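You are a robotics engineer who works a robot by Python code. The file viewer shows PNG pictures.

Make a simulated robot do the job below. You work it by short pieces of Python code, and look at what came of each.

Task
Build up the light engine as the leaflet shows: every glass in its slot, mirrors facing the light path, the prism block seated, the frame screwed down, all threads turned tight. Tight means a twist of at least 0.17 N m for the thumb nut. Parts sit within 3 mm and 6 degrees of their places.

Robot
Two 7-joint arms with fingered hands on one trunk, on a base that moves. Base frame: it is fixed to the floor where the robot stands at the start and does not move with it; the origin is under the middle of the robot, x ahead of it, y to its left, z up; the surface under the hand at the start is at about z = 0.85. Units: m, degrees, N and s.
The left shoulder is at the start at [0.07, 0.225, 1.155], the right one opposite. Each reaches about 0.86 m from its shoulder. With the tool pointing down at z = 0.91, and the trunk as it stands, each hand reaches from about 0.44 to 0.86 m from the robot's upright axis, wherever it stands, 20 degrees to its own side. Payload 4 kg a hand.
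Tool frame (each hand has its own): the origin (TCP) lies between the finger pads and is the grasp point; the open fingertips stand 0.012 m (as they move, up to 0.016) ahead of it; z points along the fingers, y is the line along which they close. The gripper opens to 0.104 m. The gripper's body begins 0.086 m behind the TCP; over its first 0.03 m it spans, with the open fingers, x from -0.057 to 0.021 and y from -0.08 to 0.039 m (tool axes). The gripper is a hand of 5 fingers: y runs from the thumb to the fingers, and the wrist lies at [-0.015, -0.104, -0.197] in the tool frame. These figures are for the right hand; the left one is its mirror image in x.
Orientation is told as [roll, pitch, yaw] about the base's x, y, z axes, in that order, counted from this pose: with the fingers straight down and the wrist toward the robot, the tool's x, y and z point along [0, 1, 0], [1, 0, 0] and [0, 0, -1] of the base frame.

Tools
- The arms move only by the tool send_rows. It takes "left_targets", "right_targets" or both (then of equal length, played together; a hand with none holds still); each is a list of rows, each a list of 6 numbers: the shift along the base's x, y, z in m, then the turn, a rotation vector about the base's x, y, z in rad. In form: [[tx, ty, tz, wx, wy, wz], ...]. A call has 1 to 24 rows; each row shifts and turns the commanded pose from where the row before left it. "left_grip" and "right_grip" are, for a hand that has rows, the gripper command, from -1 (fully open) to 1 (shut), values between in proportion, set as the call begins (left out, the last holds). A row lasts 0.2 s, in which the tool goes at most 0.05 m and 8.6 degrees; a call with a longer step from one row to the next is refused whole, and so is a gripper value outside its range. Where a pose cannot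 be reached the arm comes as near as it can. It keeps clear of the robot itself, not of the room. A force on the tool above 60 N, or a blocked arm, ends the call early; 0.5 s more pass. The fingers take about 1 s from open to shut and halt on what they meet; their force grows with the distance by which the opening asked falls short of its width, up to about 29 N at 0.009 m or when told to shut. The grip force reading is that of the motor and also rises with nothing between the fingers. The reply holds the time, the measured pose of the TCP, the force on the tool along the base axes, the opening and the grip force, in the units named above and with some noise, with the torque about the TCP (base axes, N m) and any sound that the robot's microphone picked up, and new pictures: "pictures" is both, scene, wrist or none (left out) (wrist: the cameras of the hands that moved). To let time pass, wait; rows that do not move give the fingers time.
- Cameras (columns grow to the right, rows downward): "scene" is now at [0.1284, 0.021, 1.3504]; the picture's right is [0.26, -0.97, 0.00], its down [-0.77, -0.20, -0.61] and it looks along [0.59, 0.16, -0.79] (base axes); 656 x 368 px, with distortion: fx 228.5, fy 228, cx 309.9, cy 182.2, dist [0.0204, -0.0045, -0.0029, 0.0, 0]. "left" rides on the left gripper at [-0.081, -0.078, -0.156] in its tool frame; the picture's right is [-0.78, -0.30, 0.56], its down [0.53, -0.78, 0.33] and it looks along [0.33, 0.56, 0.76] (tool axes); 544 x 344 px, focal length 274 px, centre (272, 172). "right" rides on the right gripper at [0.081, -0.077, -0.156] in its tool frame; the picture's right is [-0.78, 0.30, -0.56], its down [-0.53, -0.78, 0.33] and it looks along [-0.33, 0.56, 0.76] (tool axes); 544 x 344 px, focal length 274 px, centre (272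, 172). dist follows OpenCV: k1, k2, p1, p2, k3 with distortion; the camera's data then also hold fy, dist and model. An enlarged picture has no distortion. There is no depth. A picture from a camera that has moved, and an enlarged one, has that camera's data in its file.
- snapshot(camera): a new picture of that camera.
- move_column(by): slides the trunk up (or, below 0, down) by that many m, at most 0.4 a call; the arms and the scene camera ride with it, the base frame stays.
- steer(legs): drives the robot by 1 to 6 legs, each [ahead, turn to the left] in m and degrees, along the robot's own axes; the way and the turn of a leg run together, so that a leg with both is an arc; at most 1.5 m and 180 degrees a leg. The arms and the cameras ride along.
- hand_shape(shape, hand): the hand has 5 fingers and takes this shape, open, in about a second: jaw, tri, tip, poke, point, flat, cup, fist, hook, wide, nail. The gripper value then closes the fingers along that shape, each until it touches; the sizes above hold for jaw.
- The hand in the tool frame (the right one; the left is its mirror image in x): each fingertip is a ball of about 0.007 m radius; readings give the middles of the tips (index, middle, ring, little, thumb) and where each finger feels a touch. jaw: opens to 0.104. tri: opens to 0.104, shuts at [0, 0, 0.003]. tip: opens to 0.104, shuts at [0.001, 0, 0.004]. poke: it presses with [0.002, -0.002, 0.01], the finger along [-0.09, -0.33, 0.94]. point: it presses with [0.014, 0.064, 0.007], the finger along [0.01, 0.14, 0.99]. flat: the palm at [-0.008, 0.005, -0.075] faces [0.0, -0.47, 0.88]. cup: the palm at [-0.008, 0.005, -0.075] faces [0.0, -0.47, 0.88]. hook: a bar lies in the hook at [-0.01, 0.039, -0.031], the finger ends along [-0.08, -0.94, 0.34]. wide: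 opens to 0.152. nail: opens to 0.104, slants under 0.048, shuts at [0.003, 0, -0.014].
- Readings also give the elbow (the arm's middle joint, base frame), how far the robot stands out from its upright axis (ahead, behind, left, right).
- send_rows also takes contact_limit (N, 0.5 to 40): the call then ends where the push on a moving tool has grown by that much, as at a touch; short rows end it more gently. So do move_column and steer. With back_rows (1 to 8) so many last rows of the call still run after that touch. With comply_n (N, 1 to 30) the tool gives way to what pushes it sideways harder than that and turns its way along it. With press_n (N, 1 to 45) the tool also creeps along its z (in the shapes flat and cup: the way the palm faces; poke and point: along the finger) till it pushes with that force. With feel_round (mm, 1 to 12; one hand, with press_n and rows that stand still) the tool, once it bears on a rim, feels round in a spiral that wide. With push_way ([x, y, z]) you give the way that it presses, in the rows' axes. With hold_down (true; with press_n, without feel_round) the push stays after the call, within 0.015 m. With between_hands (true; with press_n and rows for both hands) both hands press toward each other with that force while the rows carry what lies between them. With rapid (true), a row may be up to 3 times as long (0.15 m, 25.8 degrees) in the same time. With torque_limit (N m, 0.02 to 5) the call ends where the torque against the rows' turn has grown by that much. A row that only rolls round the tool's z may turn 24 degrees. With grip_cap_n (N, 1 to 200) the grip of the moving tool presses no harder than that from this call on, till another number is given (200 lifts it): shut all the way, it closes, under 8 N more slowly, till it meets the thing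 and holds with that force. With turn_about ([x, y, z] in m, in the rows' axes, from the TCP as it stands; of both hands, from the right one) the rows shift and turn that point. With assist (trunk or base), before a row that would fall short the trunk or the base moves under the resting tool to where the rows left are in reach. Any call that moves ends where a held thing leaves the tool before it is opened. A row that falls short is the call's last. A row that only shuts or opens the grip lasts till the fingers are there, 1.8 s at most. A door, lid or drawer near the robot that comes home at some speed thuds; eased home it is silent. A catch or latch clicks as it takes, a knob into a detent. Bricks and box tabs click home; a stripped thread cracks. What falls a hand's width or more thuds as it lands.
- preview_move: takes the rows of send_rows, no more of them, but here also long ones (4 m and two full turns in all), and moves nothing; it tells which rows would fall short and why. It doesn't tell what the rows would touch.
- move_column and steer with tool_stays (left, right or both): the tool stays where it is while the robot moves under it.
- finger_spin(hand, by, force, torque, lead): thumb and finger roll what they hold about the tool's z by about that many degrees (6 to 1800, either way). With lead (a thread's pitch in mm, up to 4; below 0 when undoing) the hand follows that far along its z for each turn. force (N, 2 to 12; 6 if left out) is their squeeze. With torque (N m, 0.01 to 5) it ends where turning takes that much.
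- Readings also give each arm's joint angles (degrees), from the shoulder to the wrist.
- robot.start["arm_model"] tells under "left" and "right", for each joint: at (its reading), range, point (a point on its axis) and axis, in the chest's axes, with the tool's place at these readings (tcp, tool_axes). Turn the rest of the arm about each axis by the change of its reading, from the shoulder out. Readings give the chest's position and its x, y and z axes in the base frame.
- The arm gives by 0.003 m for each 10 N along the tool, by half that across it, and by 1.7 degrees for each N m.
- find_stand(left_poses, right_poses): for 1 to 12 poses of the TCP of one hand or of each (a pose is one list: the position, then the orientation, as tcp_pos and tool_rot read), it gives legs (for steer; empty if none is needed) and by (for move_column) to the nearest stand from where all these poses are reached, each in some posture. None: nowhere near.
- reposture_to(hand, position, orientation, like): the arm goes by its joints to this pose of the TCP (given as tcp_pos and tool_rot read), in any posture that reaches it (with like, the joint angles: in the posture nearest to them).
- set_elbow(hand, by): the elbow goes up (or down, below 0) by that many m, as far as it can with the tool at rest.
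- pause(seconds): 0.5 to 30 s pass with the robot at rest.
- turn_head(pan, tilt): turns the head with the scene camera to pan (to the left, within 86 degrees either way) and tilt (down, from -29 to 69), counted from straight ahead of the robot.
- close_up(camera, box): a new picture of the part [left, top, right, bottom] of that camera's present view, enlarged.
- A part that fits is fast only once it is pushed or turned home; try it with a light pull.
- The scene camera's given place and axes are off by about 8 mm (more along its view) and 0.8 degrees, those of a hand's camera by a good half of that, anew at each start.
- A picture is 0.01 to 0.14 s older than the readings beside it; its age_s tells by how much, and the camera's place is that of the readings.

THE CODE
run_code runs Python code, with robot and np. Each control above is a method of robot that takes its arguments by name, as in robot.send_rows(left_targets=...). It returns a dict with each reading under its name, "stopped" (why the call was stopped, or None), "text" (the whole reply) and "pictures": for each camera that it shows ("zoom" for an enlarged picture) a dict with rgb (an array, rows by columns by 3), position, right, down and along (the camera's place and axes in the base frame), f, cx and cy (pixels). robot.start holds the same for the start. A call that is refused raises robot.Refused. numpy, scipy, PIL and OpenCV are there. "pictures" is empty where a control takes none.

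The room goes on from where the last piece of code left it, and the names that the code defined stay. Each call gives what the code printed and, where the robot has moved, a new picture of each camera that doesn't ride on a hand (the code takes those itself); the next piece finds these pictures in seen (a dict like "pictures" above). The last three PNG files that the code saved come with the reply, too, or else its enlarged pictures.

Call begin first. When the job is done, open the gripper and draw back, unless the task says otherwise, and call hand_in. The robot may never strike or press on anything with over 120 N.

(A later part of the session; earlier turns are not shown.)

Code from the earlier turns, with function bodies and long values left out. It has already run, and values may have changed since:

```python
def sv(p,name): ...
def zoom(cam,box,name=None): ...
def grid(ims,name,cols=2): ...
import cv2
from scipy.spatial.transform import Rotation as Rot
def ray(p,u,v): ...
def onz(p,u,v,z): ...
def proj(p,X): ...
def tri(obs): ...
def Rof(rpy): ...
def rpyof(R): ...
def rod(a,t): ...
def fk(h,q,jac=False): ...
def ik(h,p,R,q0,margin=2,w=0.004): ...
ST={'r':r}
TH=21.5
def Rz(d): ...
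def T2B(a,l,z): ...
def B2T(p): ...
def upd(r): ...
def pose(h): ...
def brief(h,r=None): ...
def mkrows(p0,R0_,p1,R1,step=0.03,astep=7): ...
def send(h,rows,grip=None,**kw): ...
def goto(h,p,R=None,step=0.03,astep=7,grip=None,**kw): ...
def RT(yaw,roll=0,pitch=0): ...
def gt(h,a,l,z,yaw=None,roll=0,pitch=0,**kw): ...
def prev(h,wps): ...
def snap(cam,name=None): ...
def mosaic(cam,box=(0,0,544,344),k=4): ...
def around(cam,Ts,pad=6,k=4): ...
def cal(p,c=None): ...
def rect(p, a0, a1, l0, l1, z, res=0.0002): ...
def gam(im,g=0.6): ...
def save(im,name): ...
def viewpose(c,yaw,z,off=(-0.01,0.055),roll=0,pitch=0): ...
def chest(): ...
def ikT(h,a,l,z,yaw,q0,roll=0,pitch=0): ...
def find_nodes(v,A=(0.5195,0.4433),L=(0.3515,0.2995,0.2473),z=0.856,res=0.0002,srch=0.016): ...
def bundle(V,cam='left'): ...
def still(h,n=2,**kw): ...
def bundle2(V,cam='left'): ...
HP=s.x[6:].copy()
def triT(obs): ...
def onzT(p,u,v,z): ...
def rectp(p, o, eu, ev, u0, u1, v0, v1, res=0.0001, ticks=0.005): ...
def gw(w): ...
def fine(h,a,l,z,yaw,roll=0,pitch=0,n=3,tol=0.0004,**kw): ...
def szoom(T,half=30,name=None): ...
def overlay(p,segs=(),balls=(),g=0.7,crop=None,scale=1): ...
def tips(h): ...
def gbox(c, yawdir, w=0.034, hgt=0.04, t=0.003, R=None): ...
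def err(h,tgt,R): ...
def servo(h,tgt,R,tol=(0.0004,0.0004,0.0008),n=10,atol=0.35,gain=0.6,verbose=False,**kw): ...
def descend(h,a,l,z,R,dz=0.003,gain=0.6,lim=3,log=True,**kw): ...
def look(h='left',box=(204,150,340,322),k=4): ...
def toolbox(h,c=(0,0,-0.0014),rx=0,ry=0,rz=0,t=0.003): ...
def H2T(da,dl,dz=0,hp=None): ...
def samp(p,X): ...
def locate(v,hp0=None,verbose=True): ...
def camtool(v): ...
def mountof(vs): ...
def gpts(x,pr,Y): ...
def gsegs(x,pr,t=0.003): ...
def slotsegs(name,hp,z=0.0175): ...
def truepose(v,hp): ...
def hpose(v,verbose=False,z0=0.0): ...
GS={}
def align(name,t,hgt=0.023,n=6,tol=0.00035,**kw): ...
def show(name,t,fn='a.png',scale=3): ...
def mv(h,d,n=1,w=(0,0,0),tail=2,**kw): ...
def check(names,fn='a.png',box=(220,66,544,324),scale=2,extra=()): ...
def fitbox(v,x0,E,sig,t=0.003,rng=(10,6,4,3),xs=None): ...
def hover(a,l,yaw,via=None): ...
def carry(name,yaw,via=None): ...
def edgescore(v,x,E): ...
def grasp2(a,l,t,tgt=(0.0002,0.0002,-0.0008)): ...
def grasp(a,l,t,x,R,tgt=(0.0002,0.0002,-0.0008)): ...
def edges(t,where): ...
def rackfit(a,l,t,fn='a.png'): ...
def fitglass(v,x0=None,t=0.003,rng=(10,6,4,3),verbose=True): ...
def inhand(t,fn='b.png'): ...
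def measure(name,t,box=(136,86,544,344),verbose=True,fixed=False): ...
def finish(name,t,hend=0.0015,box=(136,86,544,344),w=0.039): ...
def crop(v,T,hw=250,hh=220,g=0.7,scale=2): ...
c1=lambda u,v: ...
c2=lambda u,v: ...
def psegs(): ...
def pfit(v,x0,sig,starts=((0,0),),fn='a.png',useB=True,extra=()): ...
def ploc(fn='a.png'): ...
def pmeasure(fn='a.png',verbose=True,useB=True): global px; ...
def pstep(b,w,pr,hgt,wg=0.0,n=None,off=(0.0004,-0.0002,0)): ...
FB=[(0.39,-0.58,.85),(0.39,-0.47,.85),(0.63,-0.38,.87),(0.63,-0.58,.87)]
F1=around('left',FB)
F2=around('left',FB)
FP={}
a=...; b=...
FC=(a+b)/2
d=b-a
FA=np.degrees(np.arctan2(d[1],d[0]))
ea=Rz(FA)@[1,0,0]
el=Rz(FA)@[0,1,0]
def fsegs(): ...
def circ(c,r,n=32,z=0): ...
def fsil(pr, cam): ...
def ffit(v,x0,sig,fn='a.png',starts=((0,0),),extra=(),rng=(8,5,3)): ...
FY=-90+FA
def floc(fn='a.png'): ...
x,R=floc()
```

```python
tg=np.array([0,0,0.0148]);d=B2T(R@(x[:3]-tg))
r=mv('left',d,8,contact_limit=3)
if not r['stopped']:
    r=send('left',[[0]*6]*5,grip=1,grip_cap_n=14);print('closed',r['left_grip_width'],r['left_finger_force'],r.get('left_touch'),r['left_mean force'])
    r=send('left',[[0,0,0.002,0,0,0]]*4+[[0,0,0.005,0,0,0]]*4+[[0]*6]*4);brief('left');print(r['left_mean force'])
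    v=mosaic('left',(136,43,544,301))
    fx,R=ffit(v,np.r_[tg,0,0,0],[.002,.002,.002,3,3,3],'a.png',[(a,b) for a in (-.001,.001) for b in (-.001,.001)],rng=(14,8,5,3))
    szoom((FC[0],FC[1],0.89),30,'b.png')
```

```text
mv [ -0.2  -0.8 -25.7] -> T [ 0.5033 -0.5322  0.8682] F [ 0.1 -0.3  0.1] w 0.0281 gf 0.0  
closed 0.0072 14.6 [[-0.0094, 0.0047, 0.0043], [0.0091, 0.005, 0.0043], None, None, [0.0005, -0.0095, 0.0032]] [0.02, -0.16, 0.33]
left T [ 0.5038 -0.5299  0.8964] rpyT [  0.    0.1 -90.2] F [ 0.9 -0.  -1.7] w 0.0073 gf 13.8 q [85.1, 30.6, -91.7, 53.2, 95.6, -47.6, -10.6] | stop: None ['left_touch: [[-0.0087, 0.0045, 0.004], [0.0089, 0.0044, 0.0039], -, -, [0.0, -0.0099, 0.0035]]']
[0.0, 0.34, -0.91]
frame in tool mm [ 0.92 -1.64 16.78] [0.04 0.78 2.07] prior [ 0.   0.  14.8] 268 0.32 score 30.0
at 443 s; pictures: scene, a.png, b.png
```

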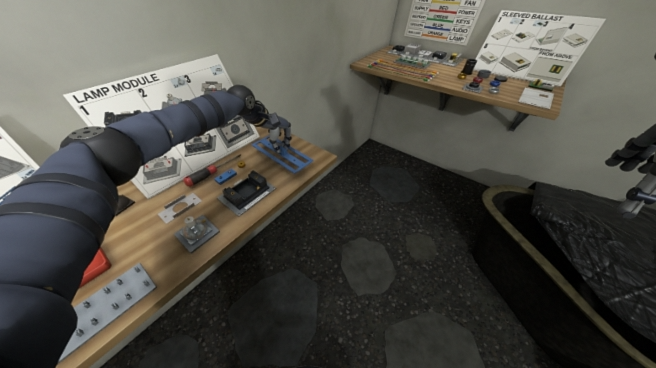

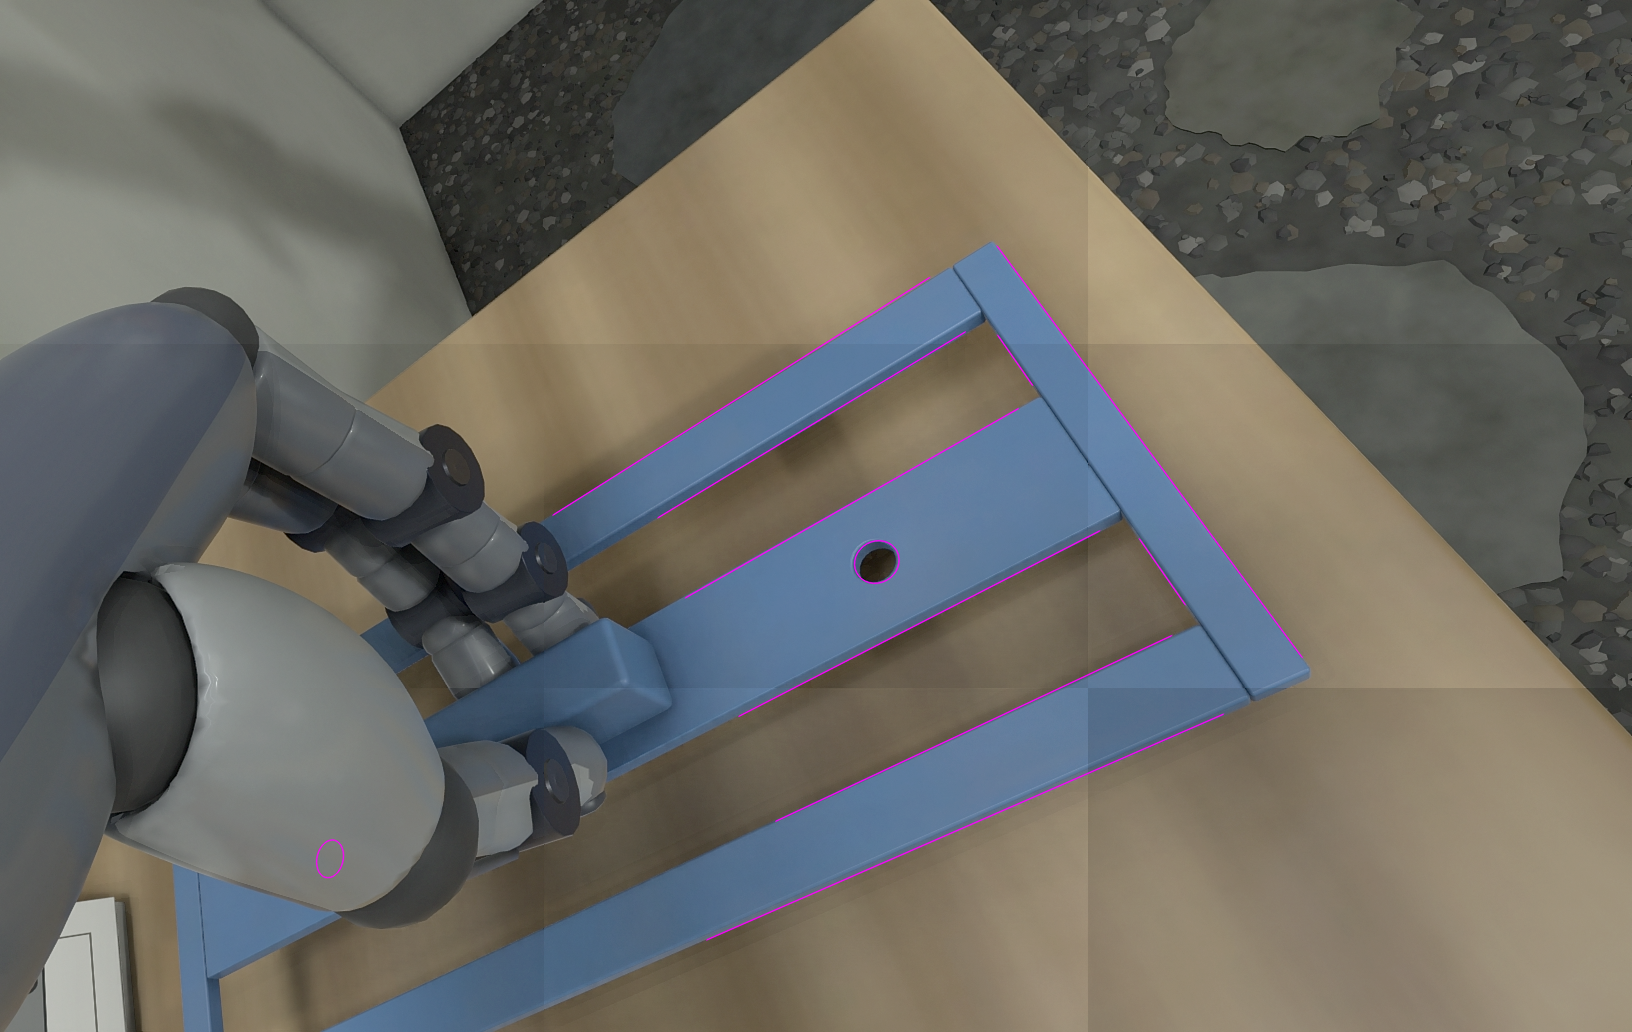

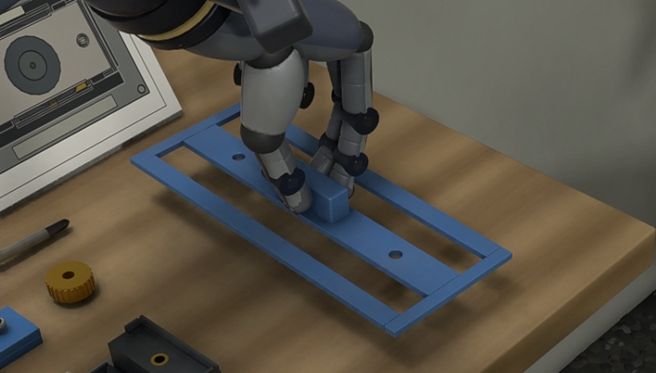

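```python
gt('left',0.50,-0.525,1.0,step=0.02);gt('left',0.43,-0.31,1.01,-60,step=0.02,astep=5);brief('left')
r=upd(robot.steer(legs=[[0,59.5]]));print(r['robot x, y, heading'],r['stopped']);brief('left')
r=upd(robot.turn_head(pan=22,tilt=50))
v=mosaic('left',(136,0,544,344))
fx,R=ffit(v,fx,[.002,.002,.002,3,3,3],'a.png')
```

```text
left T [ 0.4303 -0.31    1.0106] rpyT [  0.   -0.1 -60.2] F [-0.4  0.1 -0.3] w 0.0066 gf 13.9 q [105.5, 66.3, -97.1, 122.5, 67.7, -72.1, 59.7] | stop: None ['left_touch: [[-0.0102, 0.0039, 0.004], [0.0095, 0.0053, 0.0042], -, -, [-0.0012, -0.01, 0.003]]']
[-0.0466, -0.0188, 21.0] None
left T [0.4628 0.2529 1.0101] rpyT [-0.   0.1 -0.8] F [ 0.2  0.3 -1. ] w 0.006 gf 14.0 q [105.5, 66.1, -97.1, 122.4, 67.6, -72.6, 60.1] | stop: None ['left_touch: [[-0.0097, 0.0026, 0.0041], [0.0093, 0.0044, 0.0036], -, -, [0.0002, -0.0103, 0.0029]]']
frame in tool mm [ 1.05 -2.84 10.38] [ 7.14 -2.43  5.64] prior [ 0.9 -1.6 16.8] 224 0.34 score 23.0
at 453 s; pictures: scene, a.png
```

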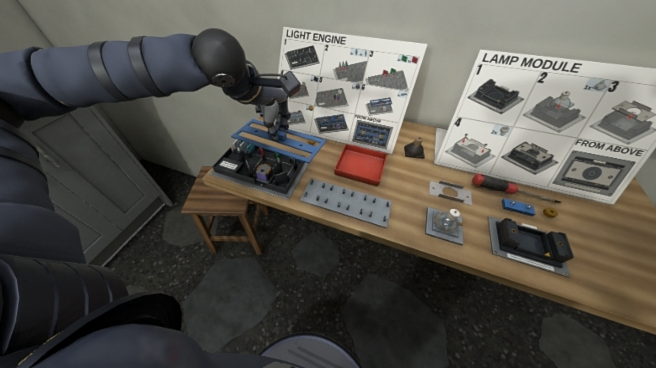

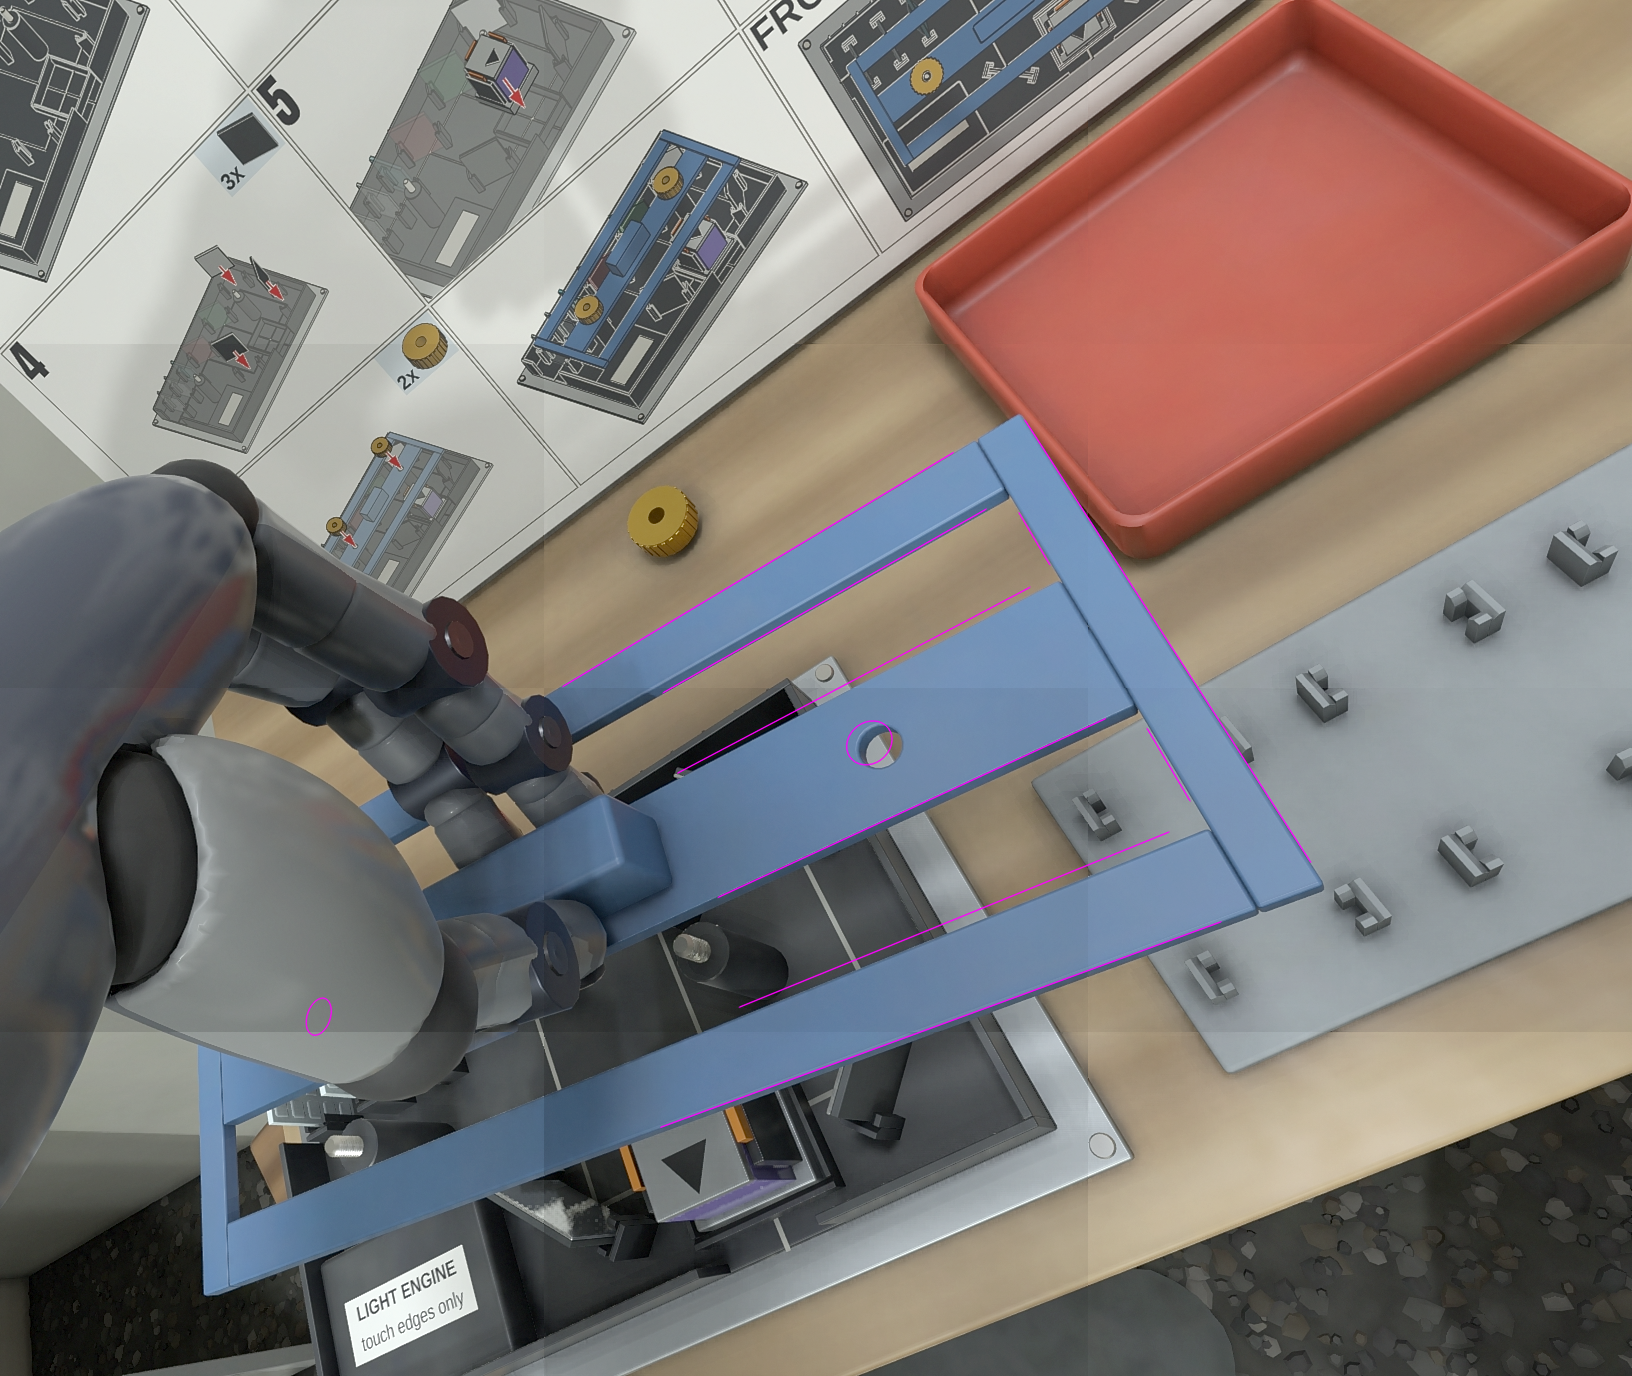

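```python
def fsil(pr,cam):
    c=(cam-pr[0])@pr[1];E=[]
    for y,sgn in ((-0.044,-1),(-0.032,1),(-0.012,-1),(0.012,1),(0.032,-1),(0.044,1)):
        z=0.003 if (c[1]-y)*sgn>0 else 0
        E.append(((-0.096,y,z),(-0.03 if y>-0.03 else 0.095,y,z)))
    z=0.003 if c[0]<-0.108 else 0;E.append(((-0.108,-0.042,z),(-0.108,0.042,z)))
    z=0.003 if c[0]>-0.1 else 0;E+=[((-0.1,-0.028,z),(-0.1,-0.016,z)),((-0.1,0.016,z),(-0.1,0.028,z))]
    E+=[((0.108,-0.042,0),(0.108,-0.008,0))]
    return E
def ffit2(v,x0,sig=[.002,.002,.002,3,3,3],starts=(0,),rng=(16,10,6,3)):
    pr=camtool(v);x0=np.array(x0,float)
    E=fsil((pr[0]+pr[1]@x0[:3],pr[1]@Rot.from_euler('xyz',x0[3:],degrees=True).as_matrix()),cal(v)['position']);C=[]
    for dr in starts:
        x,n,md=fitbox(v,x0,E,sig,rng=rng,xs=x0+[0,0,0,0,0,dr]);C.append((edgescore(v,x,E),x,n,md))
    sc,x,n,md=max(C,key=lambda c:c[0])
    print('frame in tool mm',(x[:3]*1000).round(2),x[3:].round(2),n,'%.2f score %.1f'%(md,sc))
    return x,[(gpts(x,pr,e),(255,0,255)) for e in E]+[(gpts(x,pr,circ((s*0.064,0),0.0038)),(255,0,255)) for s in (-1,1)]
fx,S=ffit2(v,[0.0009,-0.002,0.0168,0,0.8,5],starts=(-2,-1,0,1,2))
r=upd(robot.pause(seconds=4));print(r['left_grip_width'],r['left_finger_force'],r.get('left_touch'),r['left_fingertips'])
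v=mosaic('left',(136,86,544,344));fx,S=ffit2(v,fx,starts=(-1,0,1));save(overlay(v,S),'a.png')
```

```text
frame in tool mm [ 0.58 -2.26 15.06] [ 2.3  -1.88  5.51] 393 0.22 score 29.8
0.0063 13.2 [[-0.0101, 0.0043, 0.0039], [0.0089, 0.0055, 0.0044], None, None, [-0.002, -0.0097, 0.0033]] [[-0.0102, 0.0078, 0.004], [0.0081, 0.0099, 0.0042], [0.0253, -0.0039, -0.0647], [0.0375, -0.0052, -0.0713], [-0.0009, -0.015, 0.0025]]
frame in tool mm [ 0.01 -2.31 14.96] [ 1.52 -0.36  2.94] 393 0.07 score 29.6
at 457 s; pictures: scene, a.png
```

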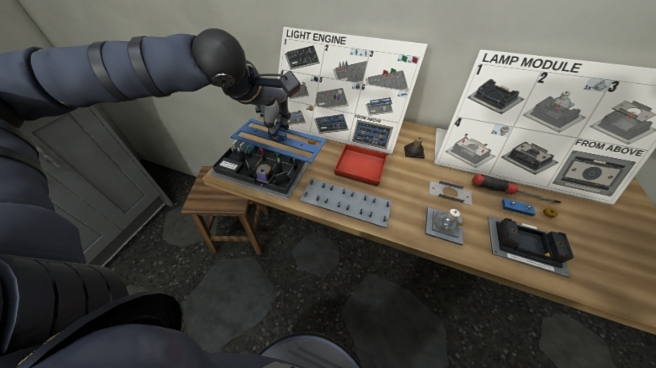

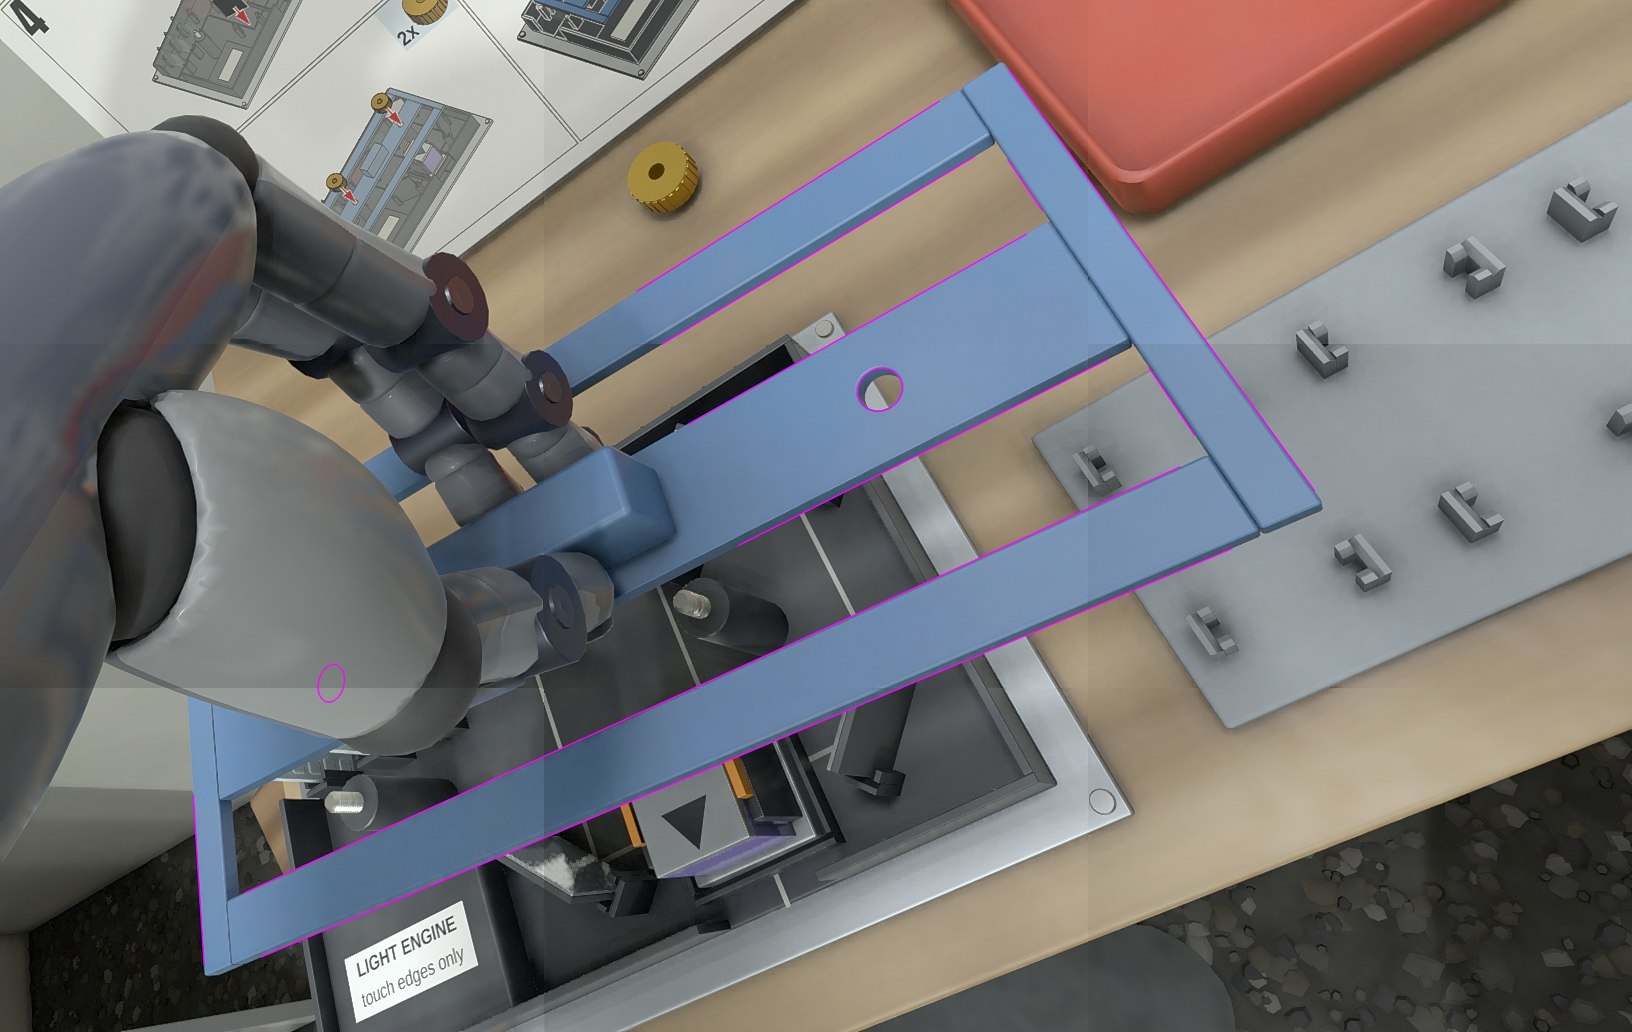

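```python
FM=H2T(0,0.038)
gt('left',FM[0]+0.002,FM[1],0.955,3,step=0.012,astep=2);still('left',5);brief('left')
def fmeasure(fn='a.png',box=(136,86,544,344),verbose=True):
    global fx
    v=hpose(mosaic('left',box),verbose);GS['v']=v
    fx,S=ffit2(v,fx,starts=(-1.2,0,1.2));pr=camtool(v)
    hs=B2T(gpts(fx,pr,[(-0.064,0,0.003),(0.064,0,0.003)]));st=np.array([H2T(0,-0.026,0.053),H2T(0,0.102,0.053)])
    Q=Rz(-TH)@pr[1]@Rot.from_euler('xyz',fx[3:],degrees=True).as_matrix()
    w=Rot.from_matrix(Rof([0,0,np.degrees(HP[3])])@Q.T).as_rotvec()
    print('holes - stud tops mm: right',((hs-st)[0]*1000).round(2),'left',((hs-st)[1]*1000).round(2),'rot err',np.degrees(w).round(2))
    S+=[(np.array([T2B(*p) for p in circ(s,0.0022,z=s[2])]),(0,255,0)) for s in st]
    if fn: save(overlay(v,S),fn)
    return hs.mean(0),st.mean(0),w,pr
for i in range(3):
    m_=fmeasure();upd(robot.pause(seconds=1))
```

```text
left T [0.474  0.3312 0.9561] rpyT [-0.  -0.1  3.1] F [-0.1  0.7 -0.7] w 0.0051 gf 13.9 q [98.3, 75.3, -99.3, 117.8, 62.2, -63.4, 53.4] | stop: None ['left_touch: [[-0.0091, 0.003, 0.0043], [0.0091, 0.0054, 0.0042], -, -, [0.0008, -0.0101, 0.0032]]']
cam corr mm [-0.49  1.55 -0.4 ] deg [ 0.   -0.01  0.07] n 17 43 med 0.016
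frame in tool mm [-0.09 -2.46 14.83] [ 0.5  -1.25  3.03] 387 0.25 score 26.8
holes - stud tops mm: right [-1.98 -1.28 28.14] left [-2.44 -1.3  25.59] rot err [ 1.14 -0.41 -0.2 ]
cam corr mm [-0.51  1.49 -0.38] deg [ 0.01 -0.    0.05] n 16 41 med 0.017
frame in tool mm [ 0.66 -2.26 15.33] [ 0.46 -2.32  5.55] 393 0.18 score 28.5
holes - stud tops mm: right [-4.65 -0.56 28.84] left [ 0.57 -0.77 23.94] rot err [ 2.19 -0.43  2.34]
cam corr mm [-0.48  1.5  -0.29] deg [ 0.01 -0.    0.05] n 14 41 med 0.013
frame in tool mm [ 0.65 -2.3  15.31] [ 0.47 -2.32  5.55] 393 0.19 score 28.6
holes - stud tops mm: right [-4.66 -0.56 28.83] left [ 0.55 -0.77 23.92] rot err [ 2.19 -0.44  2.34]
at 464 s; pictures: scene, a.png
```

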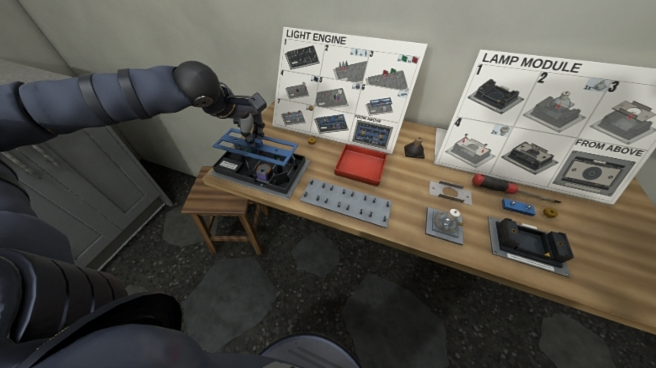

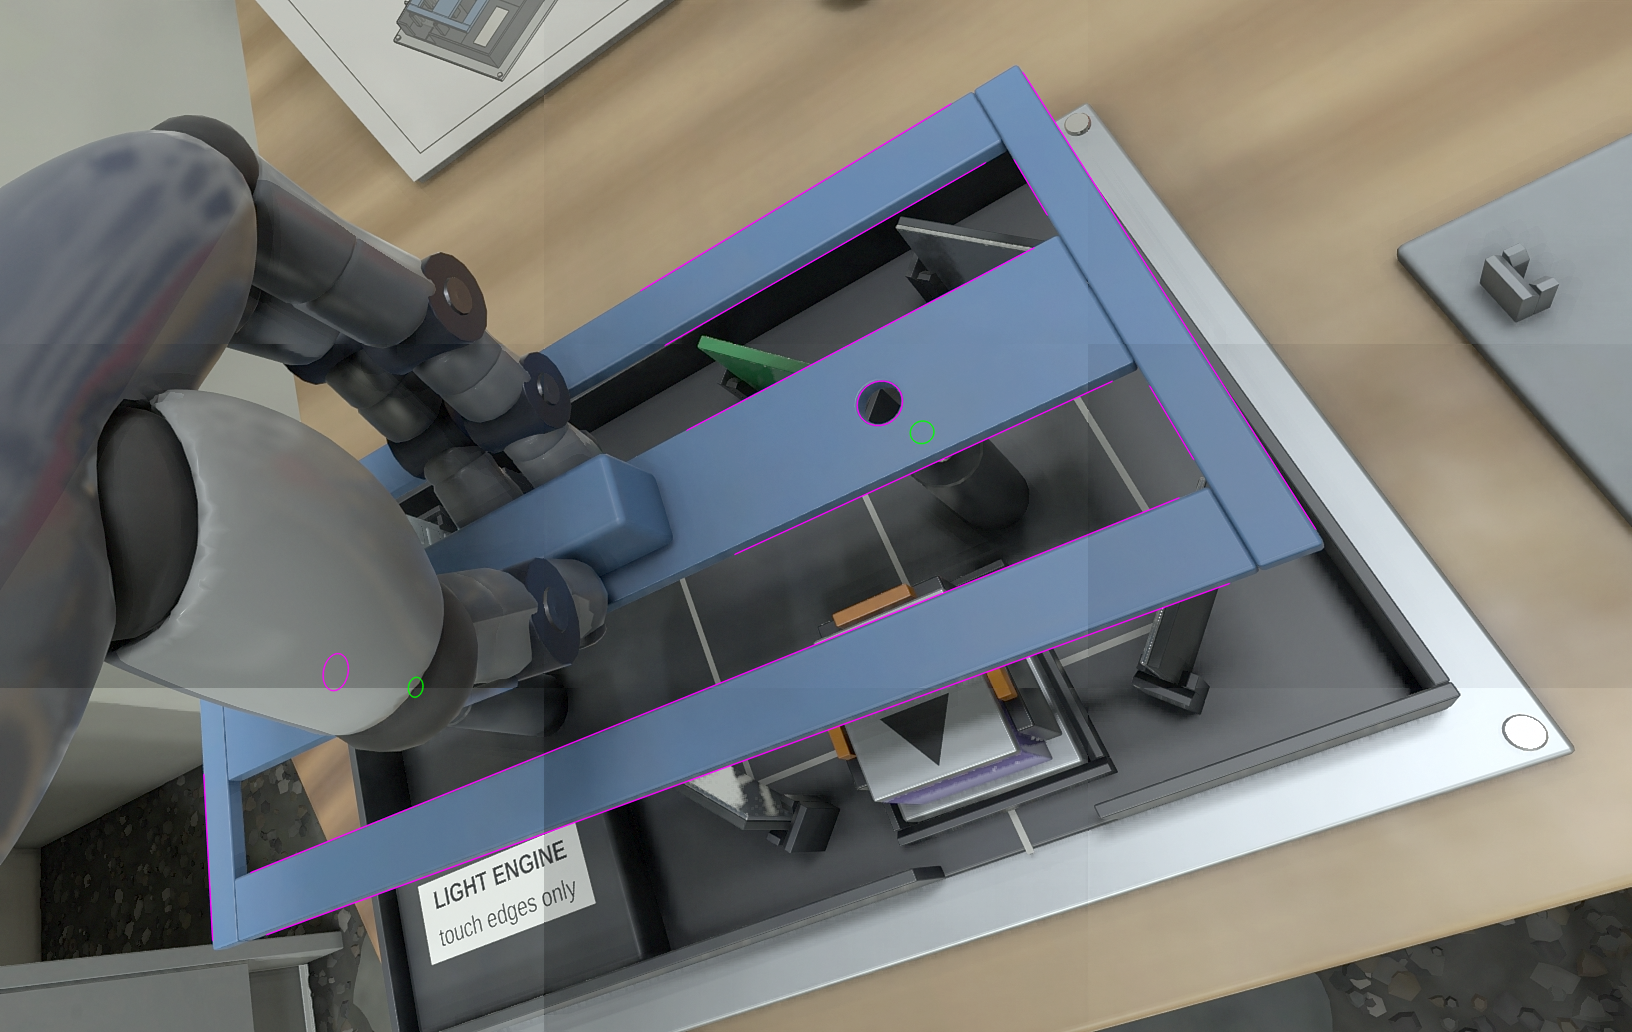

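```python
def holepx():
    z=zoom('left',[330,160,398,203]);im=z['rgb'].astype(int)
    blue=(im[...,2]-im[...,0]>18).astype(np.uint8)
    n,lab,st,ce=cv2.connectedComponentsWithStats(1-blue)
    k=[i for i in range(1,n) if 1500<st[i,4]<9000 and st[i,0]>0 and st[i,1]>0]
    return ce[k[0]].round(1) if k else None
for i in range(14):
    r=upd(robot.pause(seconds=0.5));print(r['time'],r['left_grip_width'],r['left_finger_force'],holepx(),r['left_fingertips'][0],r['left_fingertips'][1],r['left_fingertips'][4])
save(snap('left')['rgb'],'a.png')
```

```text
464.1 0.0054 14.6 [206.9 199.8] [-0.0092, 0.008, 0.0048] [0.0084, 0.0096, 0.0049] [0.0, -0.015, 0.0034]
464.6 0.0054 14.1 [206.8 199.9] [-0.0092, 0.008, 0.0048] [0.0084, 0.0096, 0.0049] [0.0, -0.015, 0.0034]
465.1 0.0054 13.8 [206.9 199.9] [-0.0092, 0.008, 0.0048] [0.0084, 0.0096, 0.0049] [0.0, -0.015, 0.0034]
465.6 0.0054 14.4 [206.8 199.8] [-0.0092, 0.008, 0.0048] [0.0084, 0.0096, 0.0049] [0.0, -0.015, 0.0034]
466.2 0.0054 13.3 [206.9 199.9] [-0.0092, 0.008, 0.0048] [0.0084, 0.0096, 0.0049] [0.0, -0.015, 0.0034]
466.7 0.0054 13.7 [207.  199.8] [-0.0092, 0.008, 0.0048] [0.0084, 0.0096, 0.0049] [0.0, -0.015, 0.0034]
467.2 0.0054 14.1 [209.5 213. ] [-0.0092, 0.008, 0.0048] [0.0084, 0.0096, 0.0049] [0.0, -0.015, 0.0034]
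467.7 0.0054 14.4 [209.4 213. ] [-0.0092, 0.008, 0.0048] [0.0084, 0.0096, 0.0049] [0.0, -0.015, 0.0034]
468.2 0.0054 14.2 [209.4 213. ] [-0.0092, 0.008, 0.0048] [0.0084, 0.0096, 0.0049] [0.0, -0.015, 0.0034]
468.7 0.0054 14.3 [209.4 213. ] [-0.0092, 0.008, 0.0048] [0.0084, 0.0096, 0.0049] [0.0, -0.015, 0.0034]
469.2 0.0054 13.5 [209.4 213. ] [-0.0092, 0.008, 0.0048] [0.0084, 0.0096, 0.0049] [0.0, -0.015, 0.0034]
469.7 0.0054 13.6 [209.5 213. ] [-0.0092, 0.008, 0.0048] [0.0084, 0.0096, 0.0049] [0.0, -0.015, 0.0034]
470.2 0.0054 14.0 [209.4 212.9] [-0.0092, 0.008, 0.0048] [0.0084, 0.0096, 0.0049] [0.0, -0.015, 0.0034]
470.8 0.0054 13.6 [209.5 203.2] [-0.0092, 0.008, 0.0048] [0.0084, 0.0096, 0.0049] [0.0, -0.015, 0.0034]
at 471 s; pictures: scene, a.png
```

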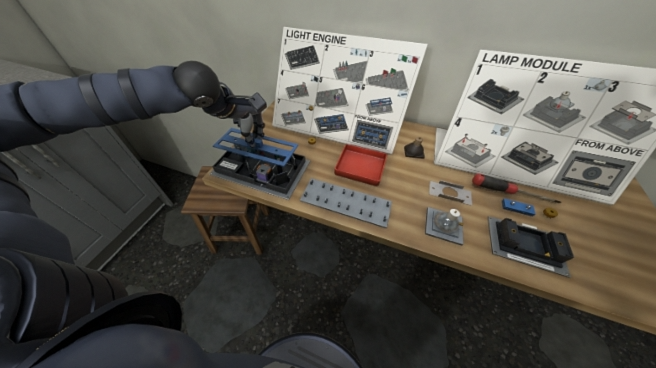

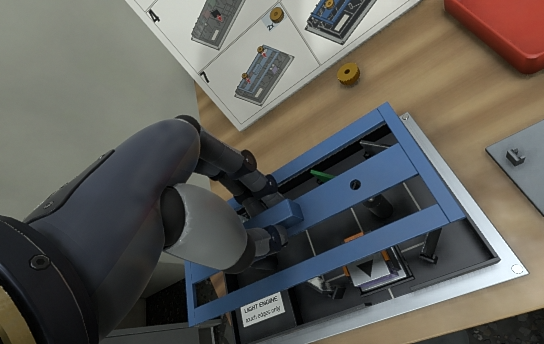

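```python
def fstep(m_,hgt,gain=1.0,tail=1,wg=1.0,**kw):
    b,c,w,pr=m_;e=c+[0,0,hgt]-b;tcp=B2T(pr[0]);w=w*wg
    d=e+(Rot.from_rotvec(w).as_matrix()-np.eye(3))@(tcp-b)
    n=max(1,int(np.ceil(max(np.linalg.norm(d)/0.005,np.degrees(np.linalg.norm(w))/2))))
    r=mv('left',d*gain,n,np.degrees(w)*gain,tail=tail,contact_limit=3,**kw);print('   t',r['time']);return r
m_=fmeasure(None,verbose=False);fstep(m_,0.010)
m_=fmeasure(None,verbose=False);fstep(m_,0.003)
m_=fmeasure()
szoom(H2T(0,0.038,0.06),34,'b.png');
```

```text
frame in tool mm [ 0.07 -2.28 15.03] [ 0.52 -1.32  4.02] 391 0.23 score 26.5
holes - stud tops mm: right [-2.86 -1.17 28.02] left [-1.1  -1.21 25.33] rot err [ 1.2  -0.47  0.79]
 mv [  1.8   0.8 -16.7] -> T [0.4757 0.3335 0.9395] F [-0.1 -0.2  0.6] w 0.0054 gf 13.6  
   t 472.1
frame in tool mm [ 0.54 -2.16 15.26] [ 0.45 -1.43  4.05] 393 0.23 score 29.0
holes - stud tops mm: right [-0.89  0.9  10.11] left [-0.08  0.89  8.43] rot err [0.75 0.   0.36]
 mv [ 0.5 -1.1 -6.3] -> T [0.4766 0.3335 0.9331] F [ 0.7  1.  -0.7] w 0.0054 gf 14.1  
   t 473.0
cam corr mm [0.08 1.12 0.46] deg [ 0.01 -0.02  0.07] n 2 34 med 0.019
frame in tool mm [ 0.52 -2.19 15.29] [ 0.43 -1.43  4.03] 393 0.22 score 29.5
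holes - stud tops mm: right [0.05 0.25 2.86] left [-0.31  0.24  3.29] rot err [-0.19  0.02 -0.16]
at 473 s; pictures: scene, a.png, b.png
```

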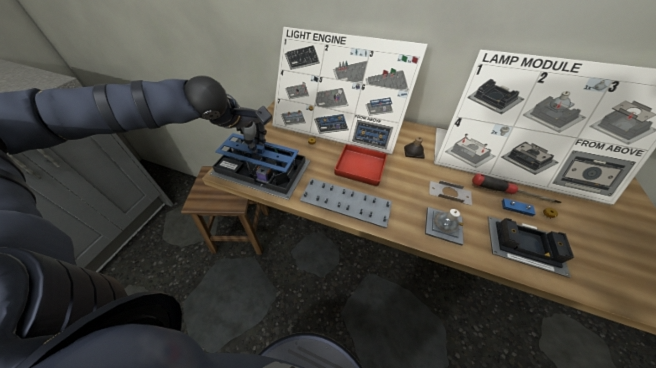

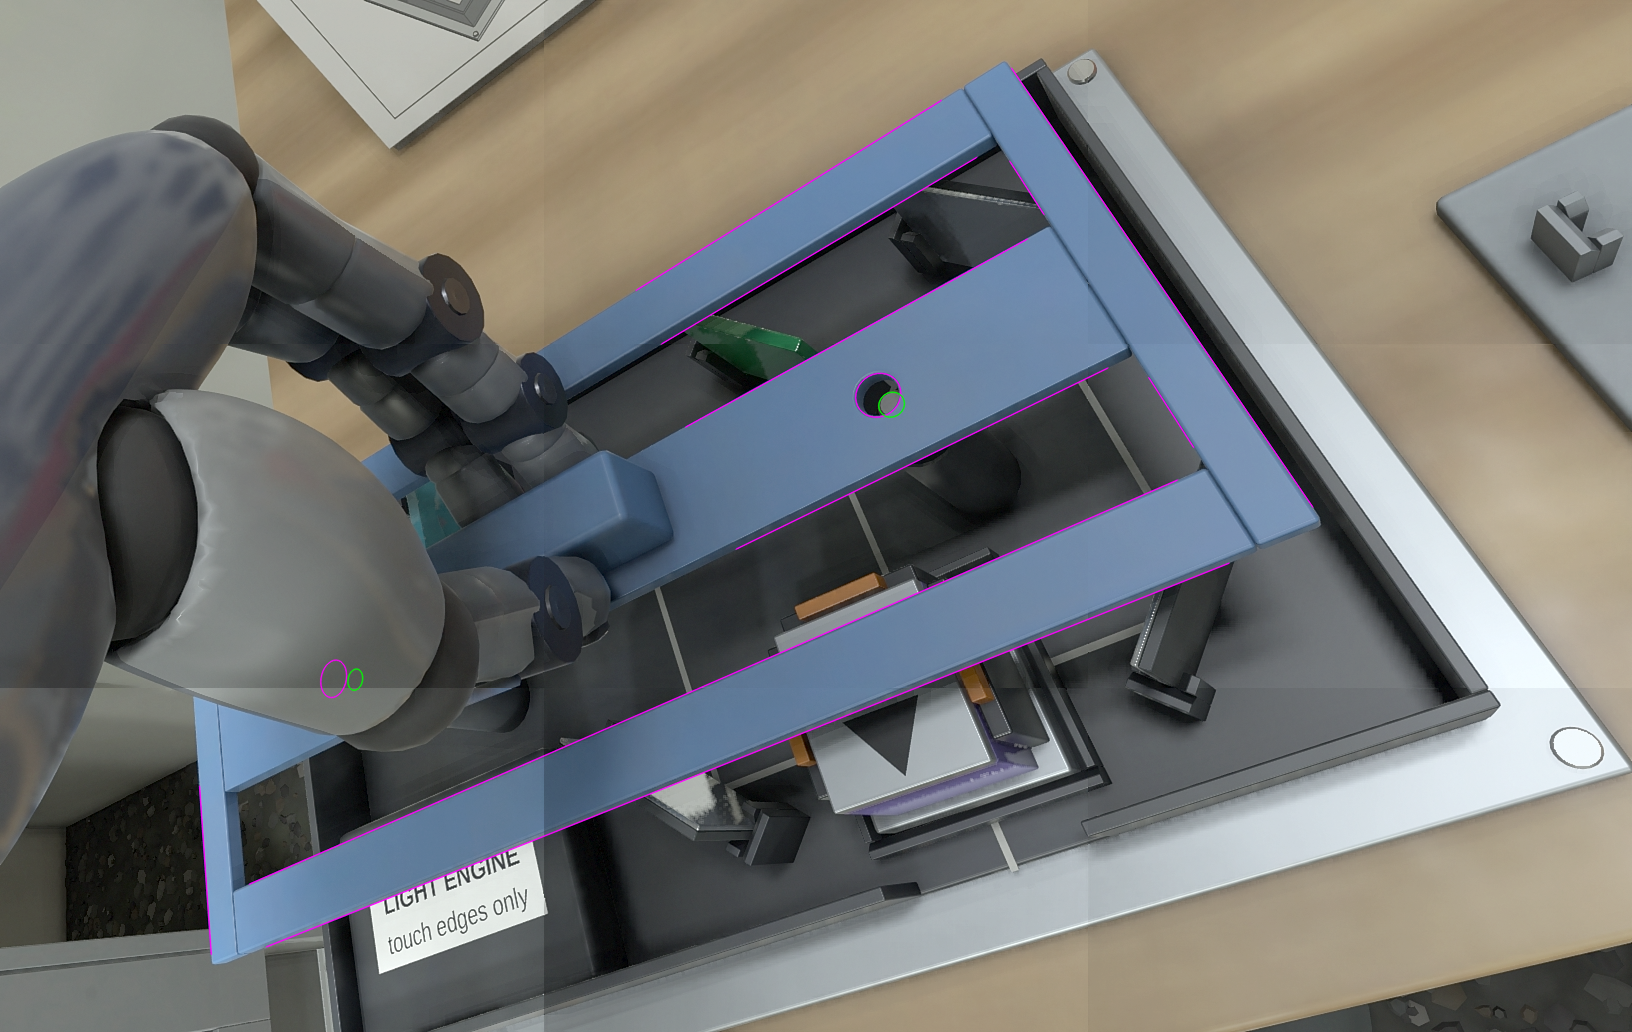

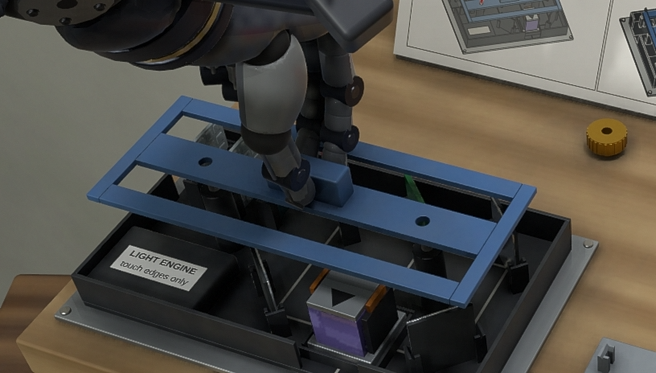

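```python
r=mv('left',(0,0,-0.008),3,contact_limit=3,tail=2)
m_=fmeasure()
szoom(H2T(0,0.038,0.05),26,'b.png');
```

```text
mv [ 0.  0. -8.] -> T [0.4762 0.3328 0.9249] F [-0.2  0.1 -0.6] w 0.0054 gf 14.5  
cam corr mm [-0.01 -0.47 -0.13] deg [-0.09 -0.01  0.02] n 0 31 med 0.021
frame in tool mm [ 0.55 -2.15 15.3 ] [ 0.44 -1.44  4.03] 393 0.24 score 29.2
holes - stud tops mm: right [-0.03  0.65 -4.67] left [-0.49  0.65 -4.39] rot err [-0.13  0.07 -0.2 ]
at 474 s; pictures: scene, a.png, b.png
```

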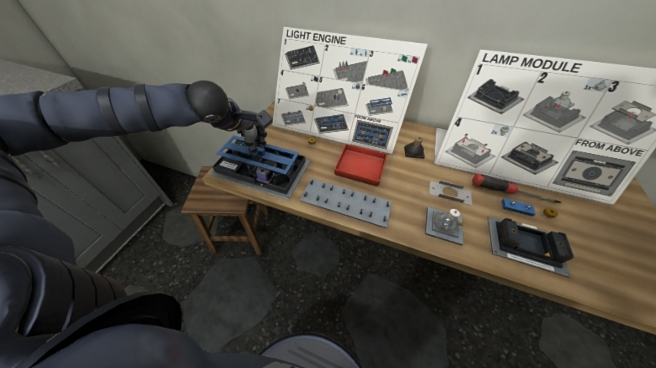

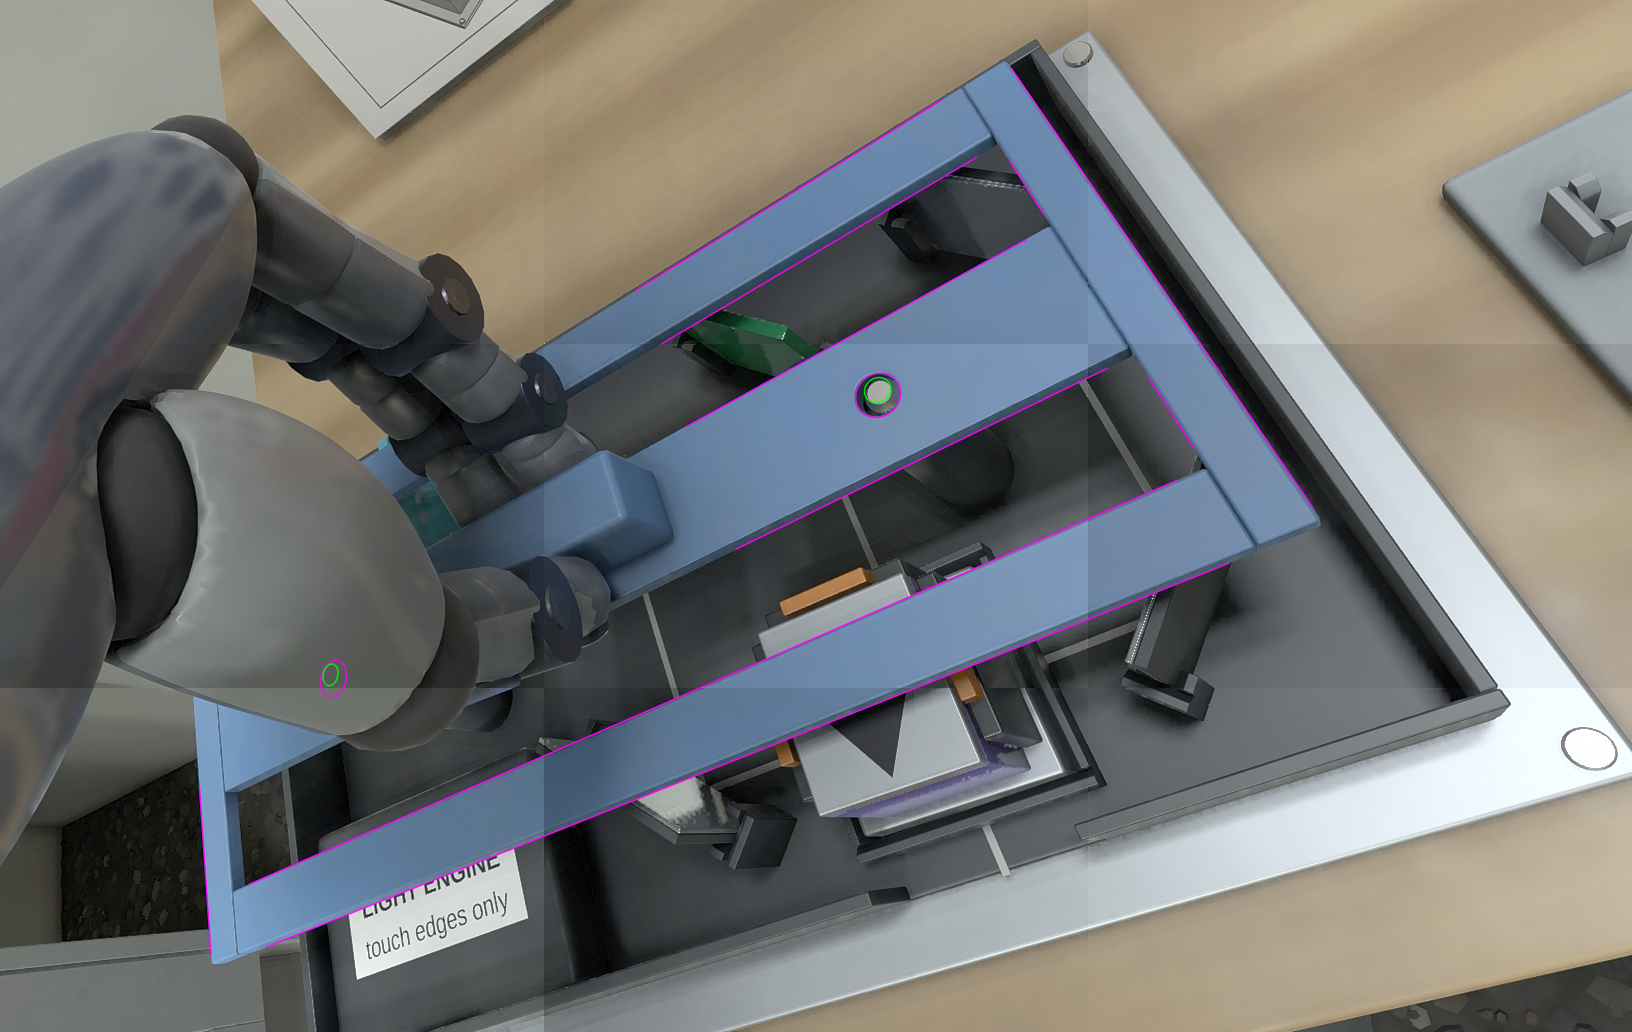

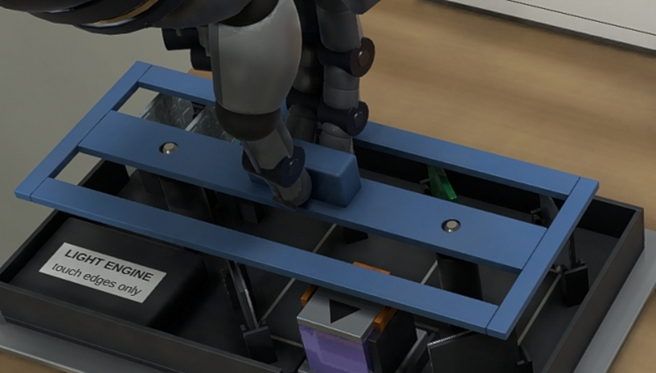

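```python
r=mv('left',(0,-0.0002,-0.0085),6,contact_limit=2.5,tail=3)
m_=fmeasure()
szoom(H2T(0,0.038,0.05),26,'b.png');
```

```text
mv [ 0.  -0.2 -8.5] -> T [0.4758 0.3323 0.9191] F [0.1 0.5 1.5] w 0.0052 gf 13.9  
cam corr mm [0.02 0.51 1.02] deg [-0.04 -0.04  0.07] n 0 25 med 0.018
frame in tool mm [ 0.53 -2.21 15.03] [ 0.64 -1.42  4.03] 393 0.22 score 29.0
holes - stud tops mm: right [  0.79   0.06 -11.66] left [  0.27   0.06 -11.23] rot err [-0.19 -0.13 -0.23]
at 476 s; pictures: scene, a.png, b.png
```

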